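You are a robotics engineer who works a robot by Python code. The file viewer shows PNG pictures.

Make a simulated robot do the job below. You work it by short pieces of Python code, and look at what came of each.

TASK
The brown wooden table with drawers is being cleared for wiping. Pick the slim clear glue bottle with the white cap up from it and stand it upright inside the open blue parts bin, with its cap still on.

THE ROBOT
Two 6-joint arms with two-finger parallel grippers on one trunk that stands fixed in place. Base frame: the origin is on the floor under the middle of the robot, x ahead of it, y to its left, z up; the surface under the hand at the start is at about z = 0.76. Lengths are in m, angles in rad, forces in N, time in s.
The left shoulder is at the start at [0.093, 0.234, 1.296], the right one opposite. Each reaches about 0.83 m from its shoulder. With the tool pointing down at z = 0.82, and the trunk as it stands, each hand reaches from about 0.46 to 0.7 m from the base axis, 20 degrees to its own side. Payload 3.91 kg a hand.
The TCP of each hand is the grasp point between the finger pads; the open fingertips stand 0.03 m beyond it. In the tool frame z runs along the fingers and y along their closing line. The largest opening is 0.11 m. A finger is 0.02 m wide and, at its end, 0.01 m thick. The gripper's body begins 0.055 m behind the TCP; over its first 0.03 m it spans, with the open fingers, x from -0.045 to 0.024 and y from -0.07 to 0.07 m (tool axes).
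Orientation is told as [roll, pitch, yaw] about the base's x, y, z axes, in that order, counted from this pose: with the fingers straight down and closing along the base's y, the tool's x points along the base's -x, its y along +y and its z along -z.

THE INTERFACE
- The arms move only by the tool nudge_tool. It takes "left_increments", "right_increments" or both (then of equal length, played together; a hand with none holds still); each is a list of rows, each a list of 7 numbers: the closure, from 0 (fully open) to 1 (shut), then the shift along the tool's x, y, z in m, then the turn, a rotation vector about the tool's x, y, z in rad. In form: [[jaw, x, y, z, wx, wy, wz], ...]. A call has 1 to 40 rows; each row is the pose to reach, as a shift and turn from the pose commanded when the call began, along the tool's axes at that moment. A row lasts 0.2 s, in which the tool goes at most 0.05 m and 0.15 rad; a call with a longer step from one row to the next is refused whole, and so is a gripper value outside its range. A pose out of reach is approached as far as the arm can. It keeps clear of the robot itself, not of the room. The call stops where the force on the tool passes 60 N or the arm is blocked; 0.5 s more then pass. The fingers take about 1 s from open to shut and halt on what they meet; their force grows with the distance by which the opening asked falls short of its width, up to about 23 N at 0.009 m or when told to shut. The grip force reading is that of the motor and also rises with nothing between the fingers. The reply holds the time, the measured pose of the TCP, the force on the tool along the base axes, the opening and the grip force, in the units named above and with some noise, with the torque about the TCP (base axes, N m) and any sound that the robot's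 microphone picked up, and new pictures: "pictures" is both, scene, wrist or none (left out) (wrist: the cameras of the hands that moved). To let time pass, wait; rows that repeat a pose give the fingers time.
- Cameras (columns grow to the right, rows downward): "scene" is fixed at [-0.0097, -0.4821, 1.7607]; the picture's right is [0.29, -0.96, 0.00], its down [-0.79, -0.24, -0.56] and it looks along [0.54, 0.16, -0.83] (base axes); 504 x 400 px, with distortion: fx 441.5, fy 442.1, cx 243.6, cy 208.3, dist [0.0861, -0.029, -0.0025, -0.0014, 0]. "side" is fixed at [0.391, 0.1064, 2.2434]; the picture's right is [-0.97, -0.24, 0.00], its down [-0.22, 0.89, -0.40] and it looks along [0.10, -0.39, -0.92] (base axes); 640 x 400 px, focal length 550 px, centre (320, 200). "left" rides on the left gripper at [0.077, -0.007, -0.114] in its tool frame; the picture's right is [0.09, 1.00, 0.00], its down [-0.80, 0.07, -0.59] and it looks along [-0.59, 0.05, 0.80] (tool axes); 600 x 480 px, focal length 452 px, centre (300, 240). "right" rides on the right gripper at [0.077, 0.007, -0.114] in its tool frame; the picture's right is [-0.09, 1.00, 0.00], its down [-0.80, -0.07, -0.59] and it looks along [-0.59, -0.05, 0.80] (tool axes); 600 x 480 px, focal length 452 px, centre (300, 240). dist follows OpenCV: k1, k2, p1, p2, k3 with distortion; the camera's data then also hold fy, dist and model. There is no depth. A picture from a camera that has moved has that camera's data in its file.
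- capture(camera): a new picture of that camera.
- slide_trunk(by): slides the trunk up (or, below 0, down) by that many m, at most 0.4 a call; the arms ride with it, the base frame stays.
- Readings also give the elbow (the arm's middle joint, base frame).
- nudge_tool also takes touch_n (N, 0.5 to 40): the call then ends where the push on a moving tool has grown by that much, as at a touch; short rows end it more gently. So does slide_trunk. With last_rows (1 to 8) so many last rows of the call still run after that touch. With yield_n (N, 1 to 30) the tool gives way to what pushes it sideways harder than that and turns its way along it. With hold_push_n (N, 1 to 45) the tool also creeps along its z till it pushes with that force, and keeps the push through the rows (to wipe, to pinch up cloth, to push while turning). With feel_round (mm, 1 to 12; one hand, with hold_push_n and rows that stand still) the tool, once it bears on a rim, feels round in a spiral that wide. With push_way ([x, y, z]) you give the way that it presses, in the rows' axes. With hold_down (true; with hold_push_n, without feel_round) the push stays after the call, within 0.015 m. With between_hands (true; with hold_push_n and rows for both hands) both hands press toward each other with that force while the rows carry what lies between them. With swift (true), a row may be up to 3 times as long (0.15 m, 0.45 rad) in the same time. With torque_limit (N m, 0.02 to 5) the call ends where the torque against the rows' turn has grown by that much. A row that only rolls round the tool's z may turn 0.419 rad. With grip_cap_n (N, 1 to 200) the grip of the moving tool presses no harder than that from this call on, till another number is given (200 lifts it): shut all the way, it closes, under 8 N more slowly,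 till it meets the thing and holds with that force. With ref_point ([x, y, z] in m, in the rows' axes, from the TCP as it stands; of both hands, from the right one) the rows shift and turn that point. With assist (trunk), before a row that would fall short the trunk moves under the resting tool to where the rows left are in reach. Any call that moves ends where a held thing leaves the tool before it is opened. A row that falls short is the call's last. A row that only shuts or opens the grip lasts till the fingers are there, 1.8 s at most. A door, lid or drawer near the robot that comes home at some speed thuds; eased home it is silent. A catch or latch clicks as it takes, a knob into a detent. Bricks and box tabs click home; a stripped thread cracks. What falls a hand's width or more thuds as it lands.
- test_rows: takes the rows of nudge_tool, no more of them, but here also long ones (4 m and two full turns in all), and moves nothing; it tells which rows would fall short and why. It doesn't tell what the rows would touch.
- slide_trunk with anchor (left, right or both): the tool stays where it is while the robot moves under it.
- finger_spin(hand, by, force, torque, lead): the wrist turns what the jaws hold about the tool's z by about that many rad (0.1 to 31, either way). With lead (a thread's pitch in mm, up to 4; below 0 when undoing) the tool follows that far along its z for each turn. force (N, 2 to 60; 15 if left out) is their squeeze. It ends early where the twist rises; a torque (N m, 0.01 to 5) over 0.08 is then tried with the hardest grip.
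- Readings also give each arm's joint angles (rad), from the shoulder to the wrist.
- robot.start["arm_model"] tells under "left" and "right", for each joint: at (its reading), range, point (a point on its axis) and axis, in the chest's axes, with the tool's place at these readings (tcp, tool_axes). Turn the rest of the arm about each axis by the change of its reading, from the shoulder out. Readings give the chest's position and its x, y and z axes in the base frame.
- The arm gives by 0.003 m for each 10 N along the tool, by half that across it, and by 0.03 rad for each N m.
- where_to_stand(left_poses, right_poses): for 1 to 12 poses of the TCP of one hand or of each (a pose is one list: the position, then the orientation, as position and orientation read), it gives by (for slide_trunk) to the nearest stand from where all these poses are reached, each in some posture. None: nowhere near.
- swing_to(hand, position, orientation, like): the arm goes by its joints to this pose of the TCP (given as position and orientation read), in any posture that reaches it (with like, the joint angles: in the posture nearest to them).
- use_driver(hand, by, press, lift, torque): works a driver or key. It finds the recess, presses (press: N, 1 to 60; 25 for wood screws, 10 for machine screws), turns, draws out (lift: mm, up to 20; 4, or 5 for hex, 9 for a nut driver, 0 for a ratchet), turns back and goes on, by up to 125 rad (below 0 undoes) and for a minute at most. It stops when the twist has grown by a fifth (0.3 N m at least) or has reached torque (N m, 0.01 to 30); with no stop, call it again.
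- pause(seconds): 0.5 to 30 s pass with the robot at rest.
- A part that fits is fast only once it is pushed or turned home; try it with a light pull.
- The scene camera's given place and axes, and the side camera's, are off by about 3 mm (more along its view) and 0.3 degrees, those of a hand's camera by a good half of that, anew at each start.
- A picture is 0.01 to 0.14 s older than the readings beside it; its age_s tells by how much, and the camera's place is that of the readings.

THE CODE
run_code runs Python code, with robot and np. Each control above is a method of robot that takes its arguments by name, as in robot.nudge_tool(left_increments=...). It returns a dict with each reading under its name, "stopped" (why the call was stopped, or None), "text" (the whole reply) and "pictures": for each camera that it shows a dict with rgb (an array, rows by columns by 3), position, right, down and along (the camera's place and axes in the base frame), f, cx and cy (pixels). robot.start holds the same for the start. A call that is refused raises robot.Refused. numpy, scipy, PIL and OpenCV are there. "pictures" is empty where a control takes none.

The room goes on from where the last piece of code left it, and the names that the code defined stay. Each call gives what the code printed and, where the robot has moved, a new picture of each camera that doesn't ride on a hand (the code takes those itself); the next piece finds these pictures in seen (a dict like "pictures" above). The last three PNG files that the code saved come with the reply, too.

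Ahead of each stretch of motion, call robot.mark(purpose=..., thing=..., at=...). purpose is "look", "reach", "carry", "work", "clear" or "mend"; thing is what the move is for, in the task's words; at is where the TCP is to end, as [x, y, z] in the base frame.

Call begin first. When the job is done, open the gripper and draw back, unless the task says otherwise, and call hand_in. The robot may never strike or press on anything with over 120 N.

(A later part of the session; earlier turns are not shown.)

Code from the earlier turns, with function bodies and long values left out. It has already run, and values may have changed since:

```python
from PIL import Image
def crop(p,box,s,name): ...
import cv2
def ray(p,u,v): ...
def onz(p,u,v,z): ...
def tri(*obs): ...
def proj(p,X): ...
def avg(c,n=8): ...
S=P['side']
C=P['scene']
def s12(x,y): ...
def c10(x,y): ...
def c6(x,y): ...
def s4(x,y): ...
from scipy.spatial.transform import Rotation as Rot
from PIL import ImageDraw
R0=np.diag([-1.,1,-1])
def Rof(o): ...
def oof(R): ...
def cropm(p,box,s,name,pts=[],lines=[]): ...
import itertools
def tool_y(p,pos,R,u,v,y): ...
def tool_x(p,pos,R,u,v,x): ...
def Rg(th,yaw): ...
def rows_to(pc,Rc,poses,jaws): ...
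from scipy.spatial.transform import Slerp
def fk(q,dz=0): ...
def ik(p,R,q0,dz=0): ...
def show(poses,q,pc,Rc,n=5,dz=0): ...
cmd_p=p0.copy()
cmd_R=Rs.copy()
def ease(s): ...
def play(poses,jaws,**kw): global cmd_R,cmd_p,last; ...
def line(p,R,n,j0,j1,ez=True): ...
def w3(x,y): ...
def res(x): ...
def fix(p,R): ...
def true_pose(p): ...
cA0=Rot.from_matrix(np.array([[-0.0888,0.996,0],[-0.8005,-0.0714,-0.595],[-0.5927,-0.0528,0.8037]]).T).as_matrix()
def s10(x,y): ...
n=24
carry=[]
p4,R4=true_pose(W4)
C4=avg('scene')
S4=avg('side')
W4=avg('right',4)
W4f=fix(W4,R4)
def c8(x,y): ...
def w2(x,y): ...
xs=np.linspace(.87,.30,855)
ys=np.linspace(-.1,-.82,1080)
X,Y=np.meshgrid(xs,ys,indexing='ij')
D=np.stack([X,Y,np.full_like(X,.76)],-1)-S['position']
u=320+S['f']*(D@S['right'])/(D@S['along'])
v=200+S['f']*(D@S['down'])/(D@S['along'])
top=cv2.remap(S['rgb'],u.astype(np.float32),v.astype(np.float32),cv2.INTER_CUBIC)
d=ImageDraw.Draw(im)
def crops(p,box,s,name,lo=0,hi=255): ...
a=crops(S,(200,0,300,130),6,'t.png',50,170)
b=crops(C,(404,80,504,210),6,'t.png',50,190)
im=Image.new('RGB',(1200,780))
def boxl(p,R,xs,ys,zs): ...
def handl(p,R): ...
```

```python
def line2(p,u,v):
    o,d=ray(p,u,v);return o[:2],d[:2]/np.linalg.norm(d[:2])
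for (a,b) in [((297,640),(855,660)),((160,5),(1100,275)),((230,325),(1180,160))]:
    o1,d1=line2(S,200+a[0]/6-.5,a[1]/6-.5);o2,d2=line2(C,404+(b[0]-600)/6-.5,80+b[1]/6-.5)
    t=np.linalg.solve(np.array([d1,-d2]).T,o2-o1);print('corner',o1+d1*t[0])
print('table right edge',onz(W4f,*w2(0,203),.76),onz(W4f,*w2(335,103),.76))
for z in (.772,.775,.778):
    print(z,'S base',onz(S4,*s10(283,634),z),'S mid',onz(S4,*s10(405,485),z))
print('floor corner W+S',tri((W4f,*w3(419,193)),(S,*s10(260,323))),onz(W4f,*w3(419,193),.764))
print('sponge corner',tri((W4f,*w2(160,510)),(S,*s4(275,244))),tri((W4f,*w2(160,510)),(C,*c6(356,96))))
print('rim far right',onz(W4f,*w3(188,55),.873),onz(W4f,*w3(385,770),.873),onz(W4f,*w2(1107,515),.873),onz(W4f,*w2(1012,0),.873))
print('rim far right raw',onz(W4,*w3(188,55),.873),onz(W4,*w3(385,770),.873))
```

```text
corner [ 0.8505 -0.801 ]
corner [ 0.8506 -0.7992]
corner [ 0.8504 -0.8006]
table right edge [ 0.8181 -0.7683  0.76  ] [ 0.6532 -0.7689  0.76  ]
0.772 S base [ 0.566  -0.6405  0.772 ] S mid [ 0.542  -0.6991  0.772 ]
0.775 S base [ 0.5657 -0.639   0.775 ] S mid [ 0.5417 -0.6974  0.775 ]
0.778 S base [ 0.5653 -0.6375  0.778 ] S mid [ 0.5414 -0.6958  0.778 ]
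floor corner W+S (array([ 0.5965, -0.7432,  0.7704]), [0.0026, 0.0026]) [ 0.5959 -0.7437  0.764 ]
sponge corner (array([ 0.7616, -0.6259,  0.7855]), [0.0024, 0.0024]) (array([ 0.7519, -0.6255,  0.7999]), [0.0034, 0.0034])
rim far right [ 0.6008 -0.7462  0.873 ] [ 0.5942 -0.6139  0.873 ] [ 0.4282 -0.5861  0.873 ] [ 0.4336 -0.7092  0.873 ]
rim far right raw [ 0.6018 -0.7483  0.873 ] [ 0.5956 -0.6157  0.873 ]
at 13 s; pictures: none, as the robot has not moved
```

```python
L=avg('left',4)
cropm(C4,(0,0,180,260),5,'a.png')
print('station top',tri((L,203,165),(C4,97,133)),tri((L,46,155),(C4,133,141)))
print('rack post top',tri((L,490,22),(C4,20,108)))
chest=np.array(last['chest position']);CA=np.array(last['chest axes']).T
# bin frame: inner walls
bo=np.array([0.4282,-0.5861,0]);ba=0.058;BR=Rot.from_euler('z',ba).as_matrix()
bw=0.164;bl=0.175
bins={'near':((0,.003),(-bl,0),(.76,.875)),'far':((bw-.003,bw),(-bl,0),(.76,.875)),'left':((0,bw),(-.003,0),(.76,.875)),'lip':((0,bw),(-.012,0),(.85,.875)),
      'front':((0,bw),(-bl,-bl+.008),(.76,.828)),'postn':((0,.011),(-bl,-bl+.006),(.76,.875)),'postf':((bw-.011,bw),(-bl,-bl+.006),(.76,.875))}
def grid(xs,ys,zs,st=.004):
    g=[np.linspace(a,b,max(2,int(abs(b-a)/st)+1)) for a,b in(xs,ys,zs)];return np.stack(np.meshgrid(*g),-1).reshape(-1,3)
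parts={'body':grid((-.024,.024),(-.058,.058),(-.055,-.1)),'prot':grid((-.045,-.024),(-.03,.03),(-.055,-.13)),
       'cam':np.array([.077,.007,-.114])+grid((-.015,.015),(-.015,.015),(0.002,-.027))@cA0.T,
       'wrist':np.array([[.04*np.cos(a),.04*np.sin(a),z] for a in np.linspace(0,6.28,40) for z in np.linspace(-.1,-.23,20)]),
       'fing':np.r_[grid((-.01,.01),(-.026,.026),(0,.03)),grid((-.014,.014),(-.036,.036),(-.055,0))]}
def clear(p,R):
    out={}
    for k,pts in parts.items():
        Wp=p+pts@R.T;Q=(Wp-bo)@BR;best=(Wp[:,1].min()+0.797,'wall')
        for nme,b in bins.items():
            b=np.array(b);dd=np.linalg.norm(np.maximum(0,np.maximum(b[:,0]-Q,Q-b[:,1])),axis=1).min()
            if dd<best[0]: best=(dd,nme)
        out[k]=(int(round(best[0]*1000)),best[1])
    return out
def gp(G,psi,theta,rho,depth):
    R=Rot.from_euler('z',psi).as_matrix()@Rot.from_euler('x',rho).as_matrix()@Rot.from_euler('y',-theta).as_matrix()@R0
    return np.array(G)-R[:,2]*(0.03-depth),R
r=np.radians
for G,psi,t_,rho in [((.543,-.6915,.773),67,0,-14),((.543,-.6915,.773),67,3,-18),((.543,-.6915,.773),67,5,-10),((.543,-.6915,.773),67,8,-8),((.515,-.680,.773),67,6,0),((.515,-.678,.773),55,8,0),((.513,-.674,.773),45,8,0)]:
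    p,R=gp(G,r(psi),r(t_),r(rho),0.007);print(G,psi,t_,rho,p,R[:,2],clear(p,R))
    for dz in(-.1,-.15,-.2):
        q,e=ik(p,R,last['right_joint angles'],dz);print('   ',dz,q.round(2),round(e,4))
```

```text
station top (array([0.7162, 0.1718, 0.8314]), [0.0011, 0.0011]) (array([0.7188, 0.0637, 0.8305]), [0.0016, 0.0016])
rack post top (array([0.5877, 0.2587, 1.0131]), [0.0113, 0.0113])
(0.543, -0.6915, 0.773) 67 0 -14 [ 0.5379 -0.6893  0.7953] [ 0.2227 -0.0945 -0.9703] {'body': (8, 'far'), 'prot': (23, 'far'), 'cam': (19, 'postn'), 'wrist': (41, 'near'), 'fing': (20, 'far')}
    -0.1 [ 0.65  0.89  0.    0.46  0.8  -1.17 -1.84] 0.0
    -0.15 [ 0.6   0.96  0.    0.67  0.83 -1.32 -1.73] 0.0
    -0.2 [ 0.6   1.02  0.    0.79  0.86 -1.43 -1.67] 0.0
(0.543, -0.6915, 0.773) 67 3 -18 [ 0.536  -0.6898  0.7948] [ 0.3045 -0.0724 -0.9498] {'body': (9, 'near'), 'prot': (31, 'far'), 'cam': (7, 'postn'), 'wrist': (30, 'near'), 'fing': (23, 'far')}
    -0.1 [ 0.57  0.91  0.    0.55  0.92 -1.13 -1.84] 0.0
    -0.15 [ 0.52  0.98  0.    0.74  0.94 -1.26 -1.73] 0.0
    -0.2 [ 0.52  1.05  0.    0.85  0.97 -1.36 -1.67] 0.0
(0.543, -0.6915, 0.773) 67 5 -10 [ 0.5386 -0.6918  0.7956] [ 0.1933  0.0126 -0.9811] {'body': (6, 'far'), 'prot': (22, 'far'), 'cam': (3, 'wall'), 'wrist': (44, 'near'), 'fing': (19, 'far')}
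    -0.1 [ 0.83  0.9   0.    0.12  0.82 -1.14 -2.03] 0.0077
    -0.15 [ 0.77  0.95  0.    0.36  0.84 -1.33 -1.92] 0.0
    -0.2 [ 0.73  1.01  0.    0.56  0.87 -1.47 -1.81] 0.0
(0.543, -0.6915, 0.773) 67 8 -8 [ 0.5388 -0.6932  0.7956] [ 0.1812  0.0743 -0.9806] {'body': (5, 'far'), 'prot': (21, 'far'), 'cam': (-5, 'wall'), 'wrist': (44, 'far'), 'fing': (19, 'far')}
    -0.1 [ 0.83  0.91  0.    0.12  0.86 -1.17 -2.05] 0.0159
    -0.15 [ 0.9   0.95  0.    0.12  0.82 -1.28 -2.04] 0.0049
    -0.2 [ 0.85  1.01  0.    0.36  0.85 -1.46 -1.93] 0.0
(0.515, -0.68, 0.773) 67 6 0 [ 0.5141 -0.6822  0.7959] [ 0.0408  0.0962 -0.9945] {'body': (11, 'near'), 'prot': (37, 'far'), 'cam': (3, 'wall'), 'wrist': (37, 'near'), 'fing': (34, 'front')}
    -0.1 [ 0.84  0.9   0.    0.12  0.76 -1.3  -2.  ] 0.0122
    -0.15 [ 0.91  0.95  0.    0.12  0.72 -1.41 -2.  ] 0.0015
    -0.2 [ 0.8   1.01  0.    0.45  0.8  -1.61 -1.85] 0.0
(0.515, -0.678, 0.773) 55 8 0 [ 0.5132 -0.6806  0.7958] [ 0.0798  0.114  -0.9903] {'body': (9, 'near'), 'prot': (35, 'far'), 'cam': (11, 'postn'), 'wrist': (32, 'near'), 'fing': (31, 'front')}
    -0.1 [ 0.83  0.91  0.    0.12  0.81 -1.29 -1.81] 0.0095
    -0.15 [ 0.82  0.96  0.    0.27  0.82 -1.45 -1.74] 0.0
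    -0.2 [ 0.75  1.02  0.    0.52  0.88 -1.61 -1.62] 0.0
(0.513, -0.674, 0.773) 45 8 0 [ 0.5107 -0.6763  0.7958] [ 0.0984  0.0984 -0.9903] {'body': (9, 'near'), 'prot': (36, 'lip'), 'cam': (11, 'postn'), 'wrist': (29, 'near'), 'fing': (33, 'front')}
    -0.1 [ 0.82  0.91  0.    0.12  0.82 -1.29 -1.64] 0.0029
    -0.15 [ 0.69  0.97  0.    0.49  0.89 -1.49 -1.47] 0.0
    -0.2 [ 0.67  1.03  0.    0.64  0.93 -1.61 -1.38] 0.0
at 13 s; pictures: a.png
```

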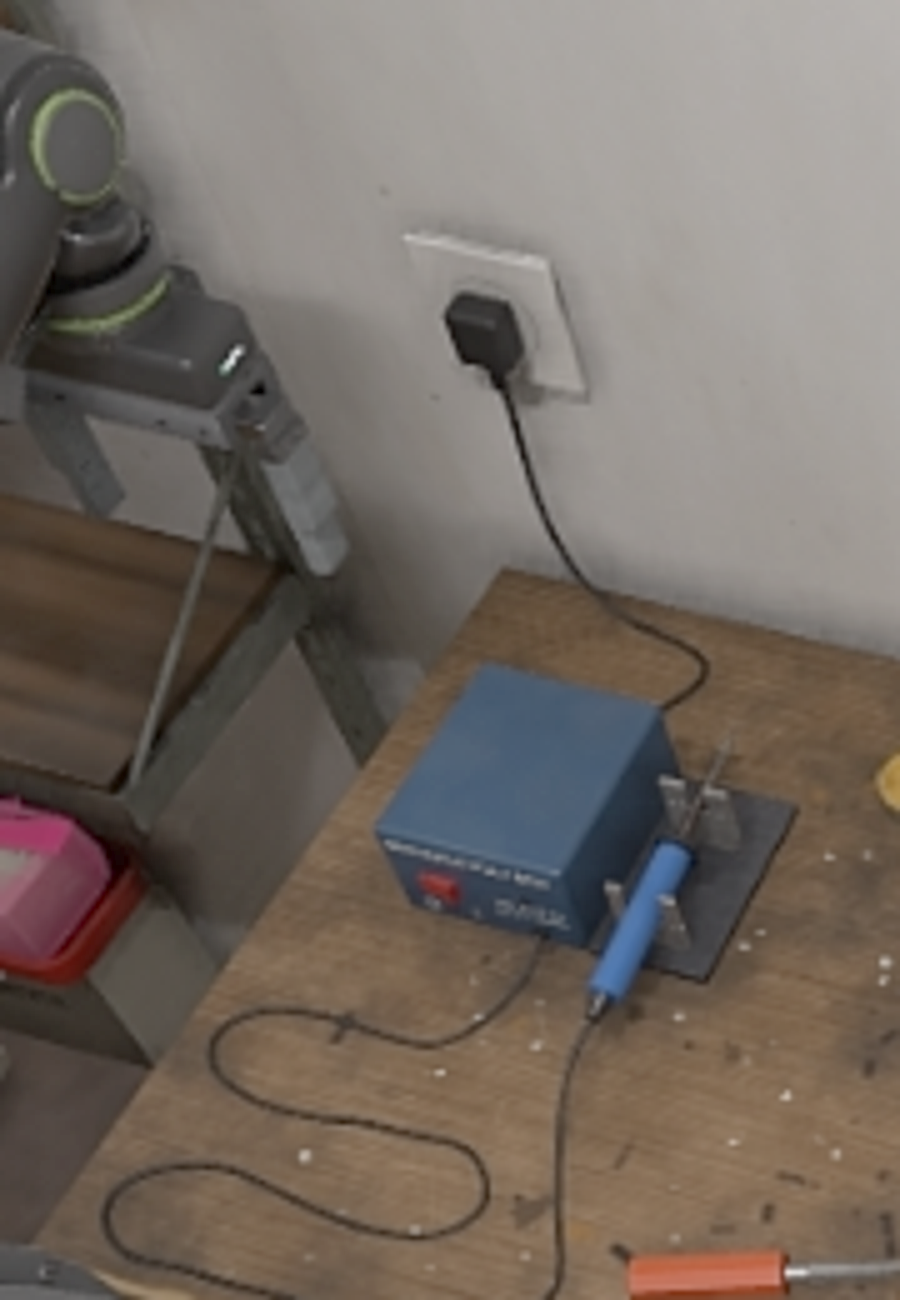

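```python
print('rack shelf corner',tri((L,440,225),(C4,57,114)),tri((L,490,22),(C4,25,160)))
pl=np.array(last['left_position']);Rl=Rof(last['left_orientation']);print(pl,last['left_orientation'])
nn=8;sl=Slerp([0,1],Rot.from_matrix([Rl,Rof([0,-0.42,0])]))
lposes=[(pl+np.array([0.025,0,0.10])*s,sl(min(s,1)).as_matrix()) for s in ease(np.linspace(0,1,nn+1)[1:])]
lrows=rows_to(pl,Rl,lposes,[0]*nn)
pA,RA=gp((.543,-.6915,.773),r(67),0,r(-14),0.002)
ps,js=line(pA+[0,0,0.22],RA,nn,1,0.70)
print(robot.test_rows(left_increments=lrows,right_increments=rows_to(cmd_p,cmd_R,ps,js))['text'])
for h in(0.06,0.04,0.02,0): print(h,clear(pA+[0,0,h],RA))
# standing pose on the table
def sp(Bxy,h,psi,tilt,depth):
    R=Rof([0,tilt,psi]);return np.array([Bxy[0],Bxy[1],h])-R[:,2]*(0.03-depth),R
for Bxy,psi in [((.505,-.405),100),((.51,-.405),110),((.49,-.41),90)]:
  for dz in(-.16,-.05,0):
    p,R=sp(Bxy,.76+.057,r(psi),r(82),.007);q,e=ik(p,R,last['right_joint angles'],dz);print(Bxy,psi,dz,q.round(2),round(e,4),fk(q,dz)[2][3],fk(q,dz)[2][5])
    p,R=sp(Bxy,.76+.052,r(psi),r(30),.018);q,e=ik(p,R,q,dz);print('    regrip',q.round(2),round(e,4))
    p,R=sp((.518,-.705),.764+.052,r(93),r(30),.018);q,e=ik(p,R,q,dz);print('    bin',q.round(2),round(e,4))
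print(clear(p,R))
```

```text
rack shelf corner (array([0.8126, 0.3867, 0.7468]), [0.006, 0.006]) (array([0.6207, 0.3732, 0.7522]), [0.0003, 0.0003])
[0.6408 0.2333 1.    ] [0.002, 0.002, 0.0]
every row is in reach
0.06 {'body': (36, 'near'), 'prot': (49, 'lip'), 'cam': (20, 'wall'), 'wrist': (78, 'wall'), 'fing': (21, 'far')}
0.04 {'body': (27, 'near'), 'prot': (36, 'far'), 'cam': (20, 'wall'), 'wrist': (66, 'near'), 'fing': (21, 'far')}
0.02 {'body': (16, 'far'), 'prot': (25, 'far'), 'cam': (20, 'wall'), 'wrist': (51, 'near'), 'fing': (21, 'far')}
0 {'body': (9, 'far'), 'prot': (24, 'far'), 'cam': (20, 'wall'), 'wrist': (41, 'near'), 'fing': (21, 'far')}
(0.505, -0.405) 100 -0.16 [ 0.24 -0.05  0.    1.59 -1.45 -1.49 -1.83] 0.0 [ 0.183  -0.2149  0.7944] [ 0.4684 -0.1973  0.8467]
    regrip [ 0.37  0.35  0.    1.81 -0.21 -2.01 -1.87] 0.0172
    bin [ 0.51  0.92  0.    1.02  0.33 -1.51 -1.95] 0.0
(0.505, -0.405) 100 -0.05 [ 0.24 -0.04  0.    1.21 -1.47 -1.45 -1.45] 0.0 [ 0.1843 -0.2182  0.9046] [ 0.4684 -0.1973  0.8467]
    regrip [ 0.29  0.27  0.    1.58 -0.25 -1.77 -1.8 ] 0.0
    bin [ 0.54  0.78  0.    0.7   0.21 -1.21 -1.95] 0.0
(0.505, -0.405) 100 0 [ 0.29 -0.03  0.    0.96 -1.48 -1.44 -1.25] 0.0 [ 0.2017 -0.2202  0.9601] [ 0.4684 -0.1973  0.8466]
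    regrip [ 0.27  0.23  0.    1.44 -0.28 -1.62 -1.76] 0.0
    bin [ 0.65  0.72  0.    0.36  0.14 -0.96 -1.97] 0.0
(0.51, -0.405) 110 -0.16 [ 0.15 -0.05  0.    1.7  -1.39 -1.31 -1.9 ] 0.0 [ 0.1535 -0.2167  0.7872] [ 0.4379 -0.2068  0.8467]
    regrip [ 0.36  0.38  0.    1.85 -0.13 -2.01 -2.  ] 0.0043
    bin [ 0.51  0.92  0.    1.02  0.33 -1.51 -1.95] 0.0
(0.51, -0.405) 110 -0.05 [ 0.15 -0.04  0.    1.33 -1.49 -1.26 -1.51] 0.0 [ 0.1518 -0.2203  0.8967] [ 0.4379 -0.2068  0.8467]
    regrip [ 0.26  0.28  0.    1.62 -0.22 -1.7  -1.95] 0.0
    bin [ 0.54  0.78  0.    0.7   0.21 -1.21 -1.95] 0.0
(0.51, -0.405) 110 0 [ 0.19 -0.03  0.    1.1  -1.54 -1.25 -1.31] 0.0 [ 0.1666 -0.223   0.9497] [ 0.4379 -0.2068  0.8466]
    regrip [ 0.23  0.25  0.    1.49 -0.25 -1.54 -1.91] 0.0
    bin [ 0.65  0.72  0.    0.36  0.14 -0.96 -1.97] 0.0
(0.49, -0.41) 90 -0.16 [ 0.3  -0.02  0.    1.51 -1.46 -1.68 -1.79] 0.0 [ 0.2038 -0.2213  0.8008] [ 0.49   -0.1991  0.8467]
    regrip [ 0.34  0.35  0.    1.81 -0.25 -2.01 -1.74] 0.0324
    bin [ 0.51  0.92  0.    1.02  0.33 -1.51 -1.95] 0.0
(0.49, -0.41) 90 -0.05 [ 0.31 -0.02  0.    1.11 -1.43 -1.63 -1.4 ] 0.0 [ 0.2078 -0.2225  0.9122] [ 0.49   -0.1991  0.8467]
    regrip [ 0.29  0.28  0.    1.57 -0.26 -1.85 -1.65] 0.0
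    bin [ 0.54  0.78  0.    0.7   0.21 -1.21 -1.95] 0.0
(0.49, -0.41) 90 0 [ 0.37 -0.01  0.    0.84 -1.4  -1.6  -1.19] 0.0 [ 0.228  -0.223   0.9702] [ 0.49   -0.1991  0.8466]
    regrip [ 0.27  0.24  0.    1.43 -0.28 -1.7  -1.61] 0.0
    bin [ 0.65  0.72  0.    0.36  0.14 -0.96 -1.97] 0.0
{'body': (20, 'far'), 'prot': (22, 'lip'), 'cam': (70, 'wall'), 'wrist': (28, 'lip'), 'fing': (25, 'front')}
at 13 s; pictures: scene, side
```

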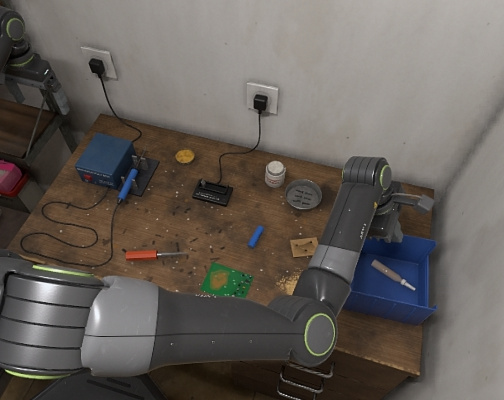

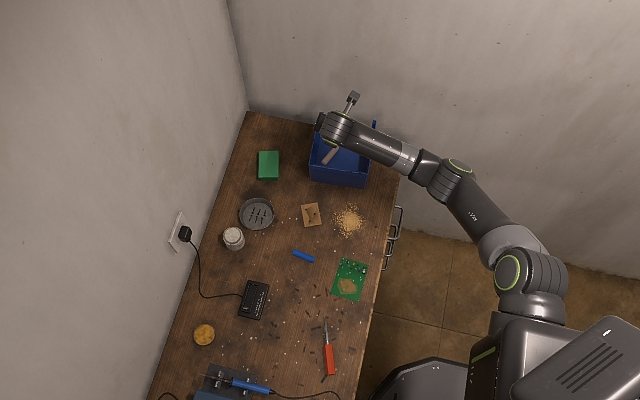

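```python
robot.mark(purpose='mend',thing='slim clear glue bottle with the white cap',at=[float(v) for v in pA])
play(ps,js,left_increments=lrows)
def slide(by,**kw):
    global cmd_p,last
    z0=last['chest position'][2]
    last=robot.slide_trunk(by=by,**kw);print(last['text'])
    cmd_p=cmd_p+[0,0,last['chest position'][2]-z0]
if not last['stopped']:
    slide(-0.16)
W5=avg('right',6);p5,R5=true_pose(W5);W5f=fix(W5,R5);print(p5,oof(R5),cmd_p,oof(cmd_R))
crops(W5,(100,0,500,320),3,'a.png')
C5=avg('scene');S5=avg('side');cropm(C5,(330,180,460,330),7,'b.png',[p5],handl(p5,R5));cropm(S5,(295,80,395,200),8,'c.png',[p5],handl(p5,R5))
```

```text
time_s: 15.5
right_position: [0.5366, -0.6862, 1.0218]
right_orientation: [-0.246, -0.001, 1.173]
right_force: [1.2, -0.2, 0.2]
right_torque: [0.03, 0.03, -0.02]
right_grip_width: 0.0316
right_grip_force: 0.0
right_joint angles: [0.572, 1.066, 0.0, 0.895, 0.901, -1.496, -1.618]
right_elbow: [0.2348, -0.5298, 1.1723]
right joints allow a turn about the tool's z of: [4.538, -1.222]
trunk travel left (down, up): [-0.785, 0.155]
chest position: [0.0058, -0.0019, 1.29]
chest axes: [[1.0, 0.0, -0.0045], [0.0, 1.0, 0.0017], [0.0045, -0.0017, 1.0]]
stopped None
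time_s: 18.1
left_position: [0.6646, 0.2359, 0.9418]
left_orientation: [0.003, -0.423, 0.001]
left_force: [0.1, 0.5, 0.0]
left_torque: [0.01, -0.01, -0.02]
left_grip_width: 0.11
left_grip_force: 0.0
left_joint angles: [0.846, 0.246, 0.0, 1.539, 0.239, -1.939, 0.194]
left_elbow: [0.3684, 0.2868, 0.9252]
right_position: [0.5362, -0.6869, 0.863]
right_orientation: [-0.247, -0.001, 1.17]
right_force: [0.2, -0.5, -0.8]
right_torque: [0.0, 0.01, -0.03]
right_grip_width: 0.0316
right_grip_force: 0.0
right_joint angles: [0.578, 1.066, 0.0, 0.89, 0.899, -1.496, -1.621]
right_elbow: [0.237, -0.5274, 1.011]
trunk travel left (down, up): [-0.625, 0.315]
chest position: [0.0032, -0.0019, 1.1308]
chest axes: [[1.0, 0.0, -0.0043], [0.0, 1.0, 0.0017], [0.0043, -0.0017, 1.0]]
[ 0.5356 -0.6868  0.8634] [-0.2466 -0.0025  1.1714] [ 0.5368 -0.6889  0.861 ] [-0.2443  0.      1.1694]
at 18 s; pictures: scene, side, a.png, b.png, c.png
```

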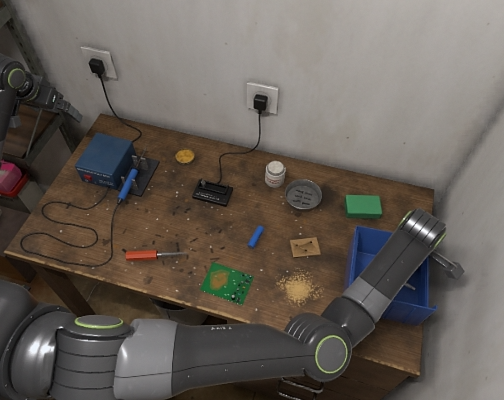

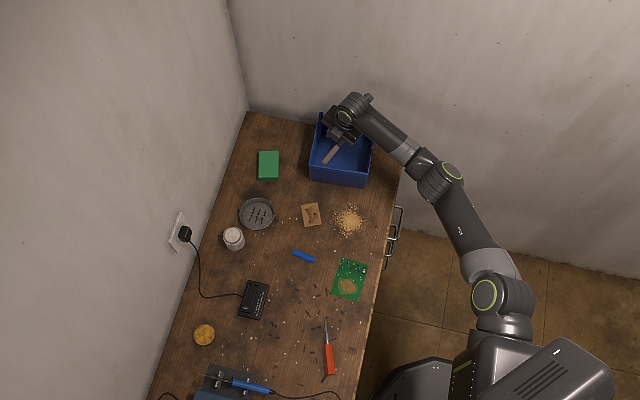

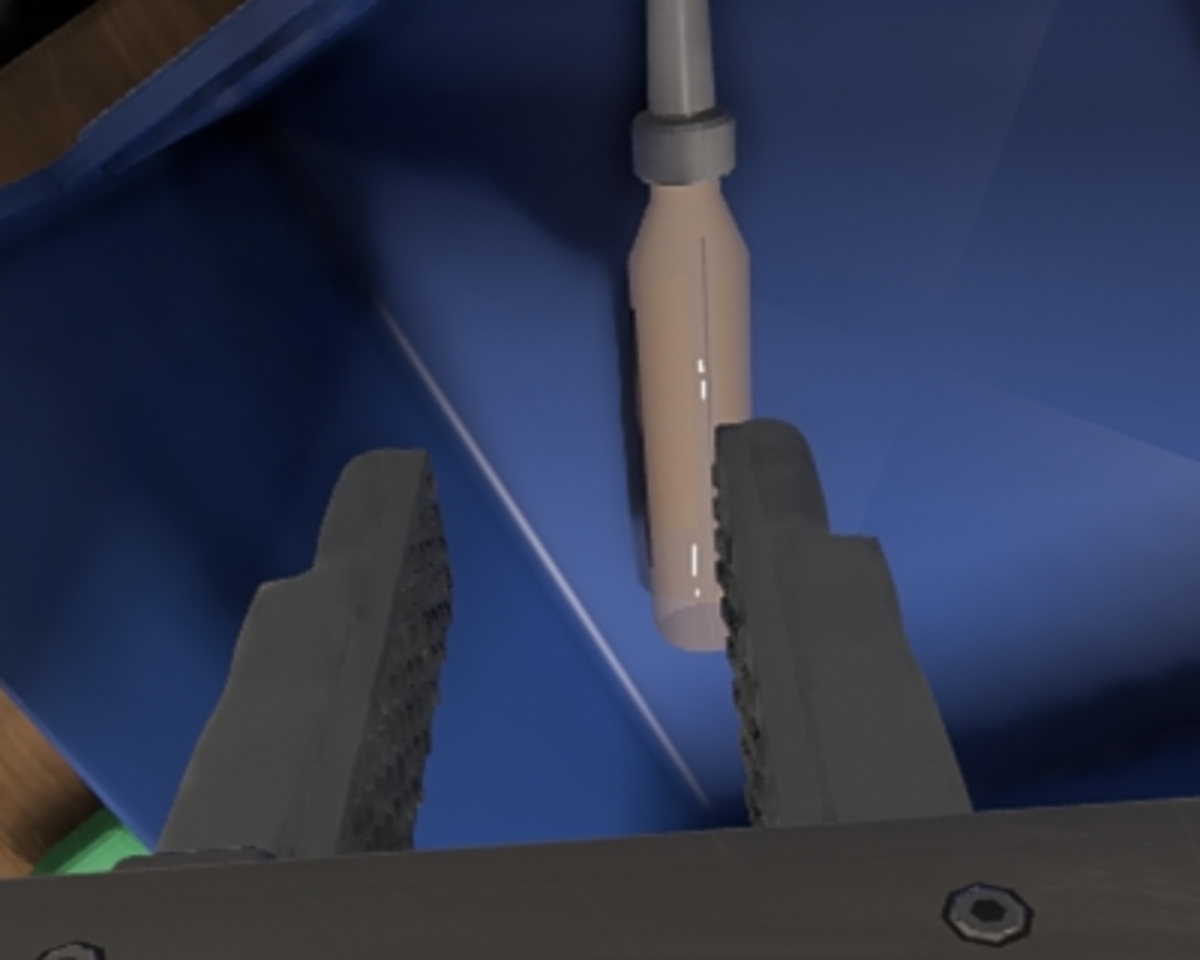

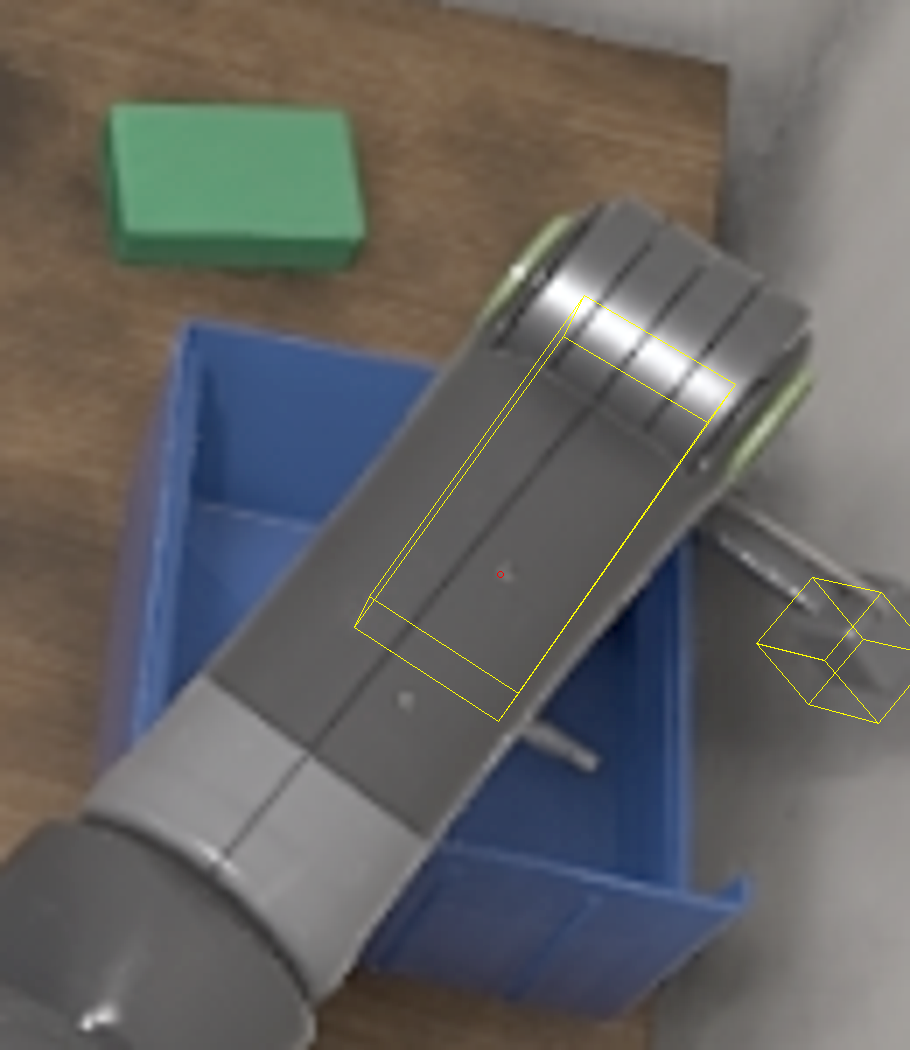

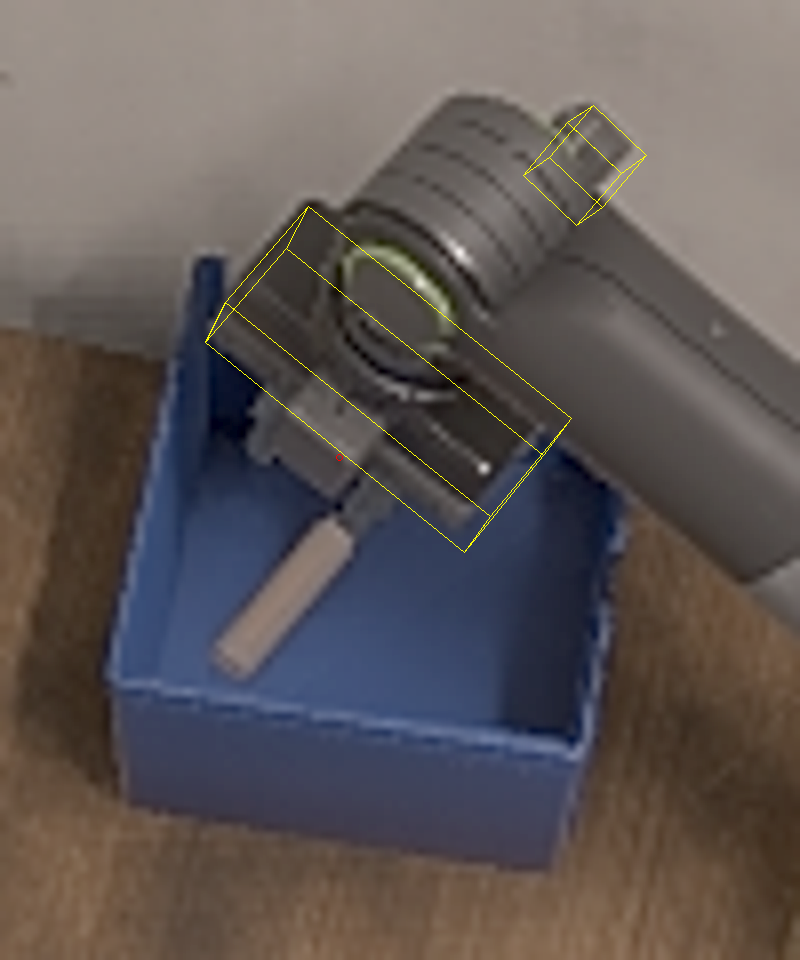

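```python
print('collar',tri((W5f,*w3(684,143)),(W4f,*w3(677,246))),tri((W5,*w3(684,143)),(W4,*w3(677,246))))
print('shoulder',tri((W5f,*w3(689,258)),(W4f,*w3(662,318))))
print('base',tri((W5f,*w3(703,626)),(S4,*s10(283,634))),tri((W5,*w3(703,626)),(S4,*s10(283,634))))
for z in(.771,.773,.775):
    print(z,[onz(W5f,*w3(*q),z) for q in [(684,143),(689,258),(703,626)]], np.linalg.norm(onz(W5f,*w3(630,268),z)-onz(W5f,*w3(750,260),z))*np.cos(r(14)-0.03))
print('floor edge',[onz(W5f,*w3(*q),.763) for q in [(383,310),(707,803)]],'rim',[onz(W5f,*w3(*q),.873) for q in [(0,688),(150,850)]])
```

```text
collar (array([ 0.5325, -0.7134,  0.7721]), [0.0005, 0.0005]) (array([ 0.5334, -0.7152,  0.7715]), [0.0007, 0.0007])
shoulder (array([ 0.5395, -0.698 ,  0.7705]), [0.0006, 0.0006])
base (array([ 0.5648, -0.6391,  0.774 ]), [0.001, 0.001]) (array([ 0.5656, -0.6401,  0.7724]), [0.0004, 0.0004])
0.771 [array([ 0.5323, -0.713 ,  0.771 ]), array([ 0.5388, -0.6979,  0.771 ]), array([ 0.5651, -0.6373,  0.771 ])] 0.0181312692487991
0.773 [array([ 0.5318, -0.7133,  0.773 ]), array([ 0.5382, -0.6983,  0.773 ]), array([ 0.5642, -0.6384,  0.773 ])] 0.017950967640672232
0.775 [array([ 0.5312, -0.7136,  0.775 ]), array([ 0.5375, -0.6988,  0.775 ]), array([ 0.5633, -0.6394,  0.775 ])] 0.017770666032545398
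floor edge [array([ 0.594, -0.709,  0.763]), array([ 0.5866, -0.5934,  0.763 ])] rim [array([ 0.596 , -0.7086,  0.873 ]), array([ 0.5942, -0.6837,  0.873 ])]
at 18 s; pictures: none, as the robot has not moved
```

```python
off=p5-cmd_p;print(off)
def lowest(p,R,w):
    return min((p+R@np.array([sx*.0095,sy*(w/2+.01),.03]))[2] for sx in(-1,1) for sy in(-1,1))
GA=np.array([.543,-.690,.772]);GB=np.array([.514,-.675,.772])
path=[];jw=[]
pA,RA=gp(GA,r(66.8),0,r(-14),0.0)
for s in np.linspace(0,1,7)[1:]: path.append((p5+(pA-p5)*np.array([min(1,2*s),min(1,2*s),s]),RA));jw.append(.70)
for s in np.linspace(0,1,9)[1:]:
    j=.70+.095*min(1,s*2);w=.11*(1-j)
    G=GA+(GB-GA)*s
    p,R=gp(G,r(66.8-21.8*s),r(7*s*s),r(-14*(1-s)),0.0)
    dep=lowest(p,R,w)-.7655
    p,R=gp(G,r(66.8-21.8*s),r(7*s*s),r(-14*(1-s)),dep)
    path.append((p,R));jw.append(j);print(round(dep,4),p,clear(p,R))
cpath=[(p-off,R) for p,R in path]
print(robot.test_rows(right_increments=rows_to(cmd_p,cmd_R,cpath+[(cpath[-1][0]-[0,0,.006],cpath[-1][1])],jw+[jw[-1]]))['text'])
```

```text
[-0.0011  0.0021  0.0024]
0.0011 [ 0.5338 -0.6855  0.8002] {'body': (10, 'far'), 'prot': (24, 'far'), 'cam': (25, 'postn'), 'wrist': (42, 'near'), 'fing': (24, 'far')}
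0.0021 [ 0.5312 -0.684   0.7995] {'body': (12, 'far'), 'prot': (24, 'far'), 'cam': (25, 'near'), 'wrist': (42, 'near'), 'fing': (26, 'far')}
0.0029 [ 0.5284 -0.6826  0.7988] {'body': (13, 'far'), 'prot': (24, 'far'), 'cam': (23, 'near'), 'wrist': (42, 'near'), 'fing': (29, 'far')}
0.0036 [ 0.5254 -0.6814  0.7982] {'body': (16, 'far'), 'prot': (25, 'far'), 'cam': (21, 'near'), 'wrist': (41, 'near'), 'fing': (33, 'far')}
0.0041 [ 0.5222 -0.6802  0.7978] {'body': (17, 'near'), 'prot': (26, 'far'), 'cam': (20, 'near'), 'wrist': (40, 'near'), 'fing': (34, 'front')}
0.0046 [ 0.5189 -0.6791  0.7973] {'body': (16, 'near'), 'prot': (28, 'far'), 'cam': (18, 'near'), 'wrist': (38, 'near'), 'fing': (34, 'front')}
0.005 [ 0.5155 -0.6781  0.7969] {'body': (14, 'near'), 'prot': (31, 'far'), 'cam': (16, 'near'), 'wrist': (35, 'near'), 'fing': (33, 'front')}
0.0053 [ 0.5119 -0.6771  0.7965] {'body': (11, 'near'), 'prot': (34, 'far'), 'cam': (13, 'postn'), 'wrist': (31, 'near'), 'fing': (32, 'front')}
every row is in reach
at 18 s; pictures: scene, side
```

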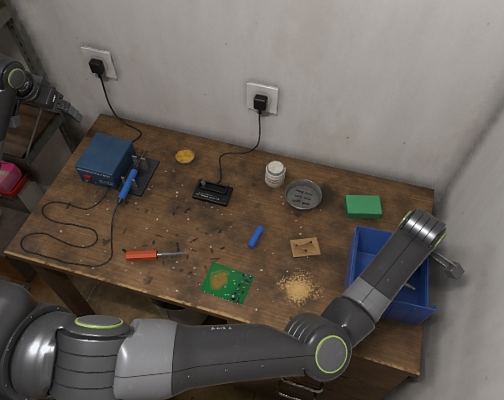

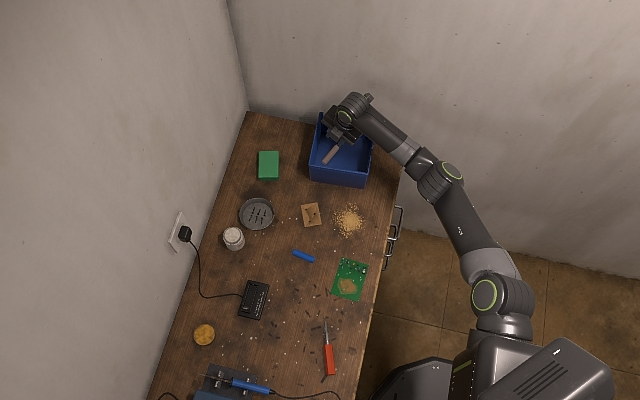

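```python
robot.mark(purpose='mend',thing='slim clear glue bottle with the white cap',at=[float(v) for v in path[-1][0]])
play(cpath,jw,touch_n=4)
def look():
    Wn=avg('right',6);p,R=true_pose(Wn);print('true',p,oof(R),'cmd',cmd_p,oof(cmd_R));crops(Wn,(100,0,500,320),3,'a.png');return fix(Wn,R),p,R
W6f,p6,R6=look()
S6=avg('side');cropm(S6,(295,80,395,200),8,'c.png',[p6],handl(p6,R6))
```

```text
time_s: 22.5
right_position: [0.5133, -0.6784, 0.7949]
right_orientation: [-0.004, -0.121, 0.788]
right_force: [0.9, -0.6, 1.5]
right_torque: [-0.04, -0.01, 0.03]
right_grip_width: 0.0219
right_grip_force: 0.0
right_joint angles: [0.672, 0.986, 0.0, 0.553, 0.887, -1.525, -1.431]
right_elbow: [0.2685, -0.5099, 1.0063]
right joints allow a turn about the tool's z of: [4.363, -1.571]
trunk travel left (down, up): [-0.625, 0.315]
chest position: [0.0035, -0.0019, 1.1308]
chest axes: [[1.0, 0.0, -0.0045], [0.0, 1.0, 0.0017], [0.0045, -0.0017, 1.0]]
stopped None
true [ 0.5137 -0.6781  0.7963] [-0.003  -0.1189  0.791 ] cmd [ 0.513  -0.6792  0.7941] [ 0.     -0.1222  0.7854]
at 23 s; pictures: scene, side, a.png, c.png
```

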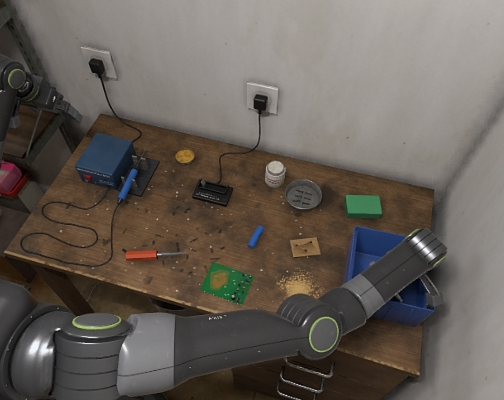

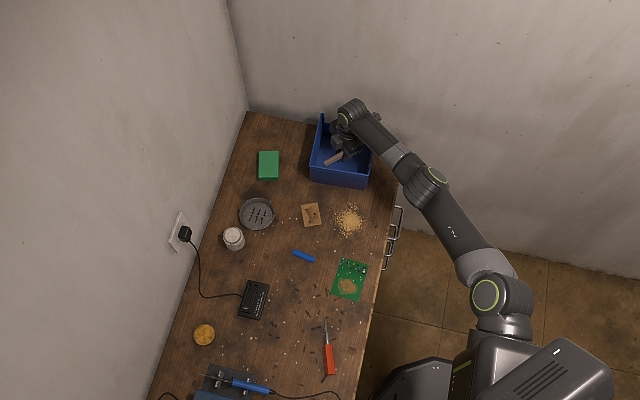

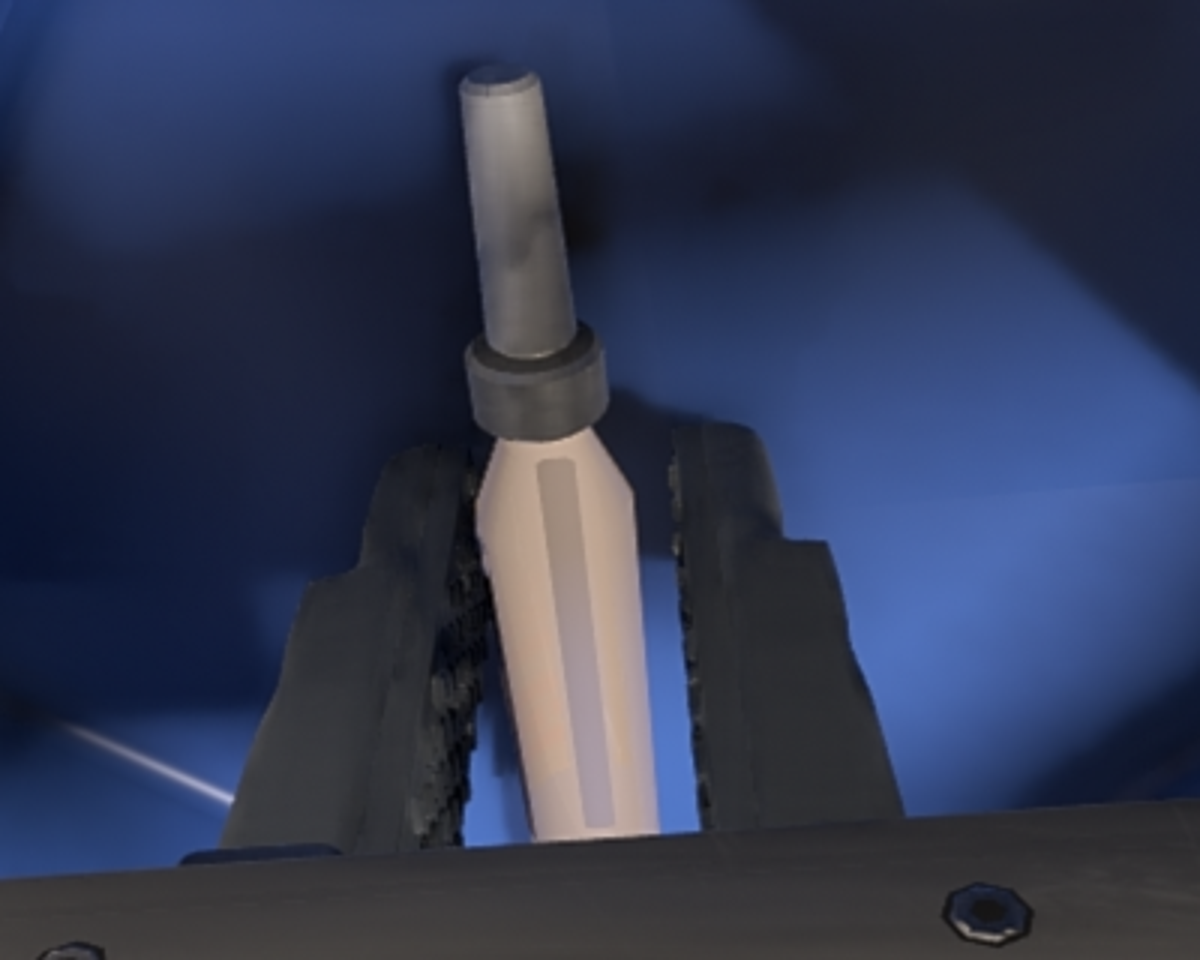

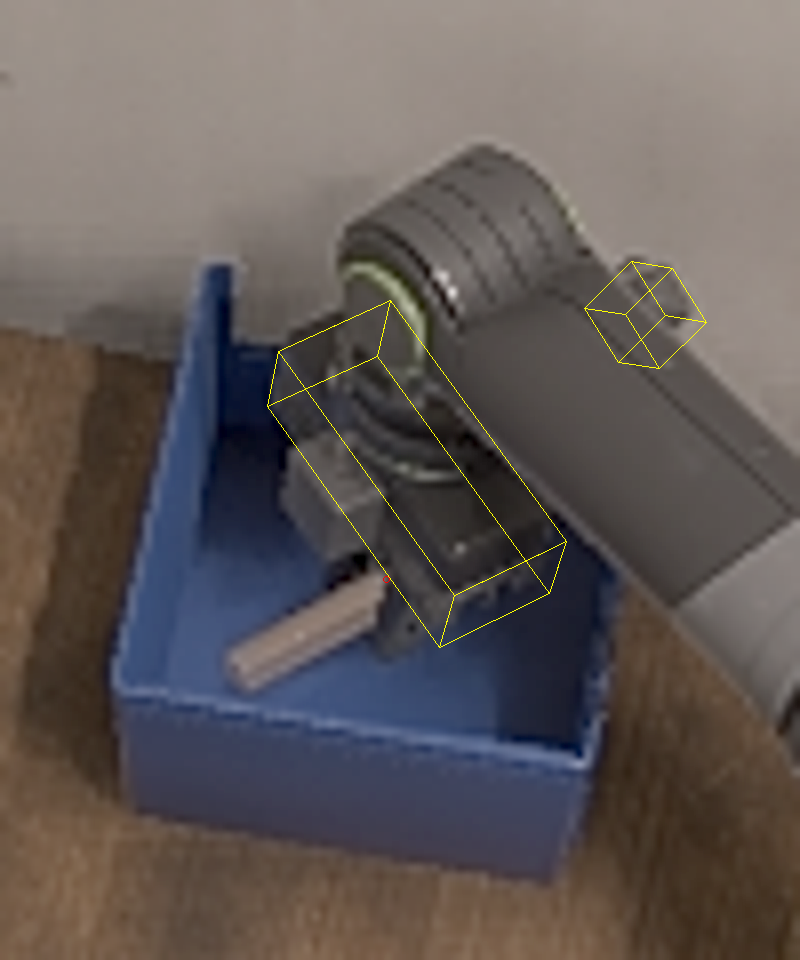

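```python
for z in(.771,.773,.775):
    Q=[onz(W6f,*w3(*q),z) for q in [(499,78),(534,347),(555,505),(596,835),(477,515),(635,500)]]
    print(z,[R6.T@(q-p6) for q in Q[:4]],np.linalg.norm(Q[4]-Q[5]),np.linalg.norm(Q[0]-Q[1]))
def s8(x,y): return (295+x/8-.5,80+y/8-.5)
b=onz(S6,*s8(235,673),.773);print('base',b,R6.T@(b-p6))
print('lowest',lowest(p6,R6,.022))
print('bin corners',[onz(S6,*s8(*q),.873) for q in [(120,690),(586,763)]],[onz(S5,*s8(*q),.873) for q in [(113,678),(580,752)]])
```

```text
0.771 [array([ 0.0502, -0.0035,  0.0195]), array([ 0.0236, -0.0035,  0.0226]), array([ 0.0039, -0.0035,  0.025 ]), array([-0.0523, -0.0038,  0.0317])] 0.01826592446087956 0.02678700467014762
0.773 [array([ 0.0506, -0.0033,  0.0174]), array([ 0.0244, -0.0033,  0.0205]), array([ 0.005 , -0.0033,  0.0228]), array([-0.0503, -0.0036,  0.0295])] 0.017984616691106875 0.026374466418454576
0.775 [array([ 0.051 , -0.0031,  0.0153]), array([ 0.0252, -0.0032,  0.0184]), array([ 0.0061, -0.0031,  0.0207]), array([-0.0484, -0.0034,  0.0272])] 0.017703308921334197 0.025961928166761454
base [ 0.5622 -0.6384  0.773 ] [-0.0591 -0.0065  0.0305]
lowest 0.7652843521286697
bin corners [array([ 0.588 , -0.5716,  0.873 ]), array([ 0.4238, -0.5827,  0.873 ])] [array([ 0.5916, -0.5756,  0.873 ]), array([ 0.4267, -0.5864,  0.873 ])]
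at 23 s; pictures: none, as the robot has not moved
```

```python
rr=robot.pause(seconds=0.6);print('\n'.join(l for l in rr['text'].split('\n') if not l.startswith('left')))
```

```text
time_s: 23.1
right_position: [0.5132, -0.6784, 0.7949]
right_orientation: [-0.004, -0.123, 0.788]
right_force: [0.4, -0.1, 1.8]
right_mean force: [0.21, -0.75, 1.86]
right_torque: [0.0, 0.01, 0.05]
right_grip_width: 0.0219
right_grip_force: 0.0
right_joint angles: [0.672, 0.986, 0.0, 0.552, 0.887, -1.525, -1.431]
right_elbow: [0.2685, -0.5099, 1.0063]
trunk travel left (down, up): [-0.625, 0.315]
chest position: [0.0035, -0.0018, 1.1307]
chest axes: [[1.0, 0.0, -0.0045], [0.0, 1.0, 0.0016], [0.0045, -0.0016, 1.0]]
at 23 s; pictures: scene, side
```

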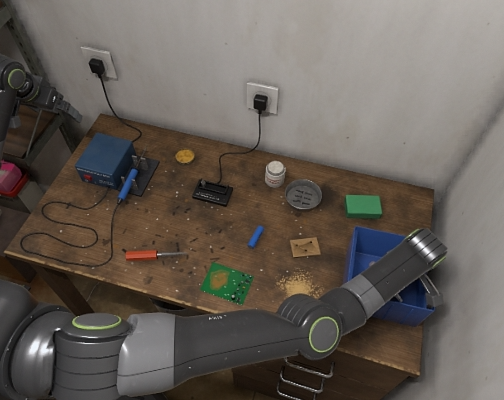

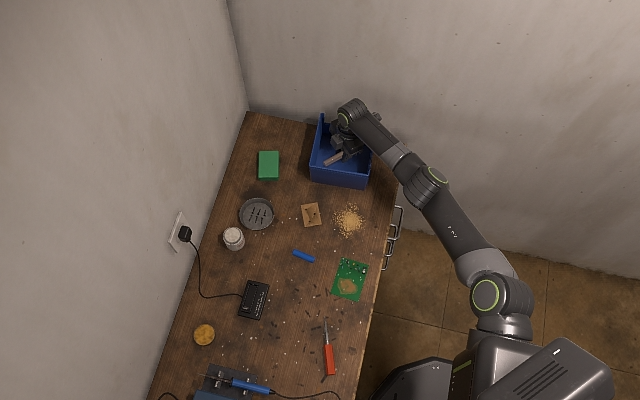

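```python
q=cmd_p+cmd_R@np.array([-0.001,-0.002,0])
play([(q,cmd_R)]*2+[(q,cmd_R)]*3,[0.795,1,1,1,1],grip_cap_n=19)
W7f,p7,R7=look()
```

```text
time_s: 24.6
right_position: [0.5142, -0.6774, 0.794]
right_orientation: [0.004, -0.121, 0.79]
right_force: [-0.2, 0.0, 0.2]
right_mean force: [0.12, 0.03, -0.1]
right_torque: [-0.01, -0.01, -0.02]
right_grip_width: 0.0166
right_grip_force: 16.5
right_joint angles: [0.693, 0.983, 0.0, 0.522, 0.873, -1.525, -1.443]
right_elbow: [0.2718, -0.5064, 1.0111]
right joints allow a turn about the tool's z of: [4.363, -1.571]
trunk travel left (down, up): [-0.625, 0.315]
chest position: [0.0037, -0.002, 1.1307]
chest axes: [[1.0, 0.0, -0.0047], [0.0, 1.0, 0.0018], [0.0047, -0.0018, 1.0]]
stopped None
true [ 0.5158 -0.678   0.7959] [ 0.0012 -0.1202  0.7887] cmd [ 0.5151 -0.6799  0.7942] [ 0.     -0.1222  0.7854]
at 25 s; pictures: scene, side, a.png
```

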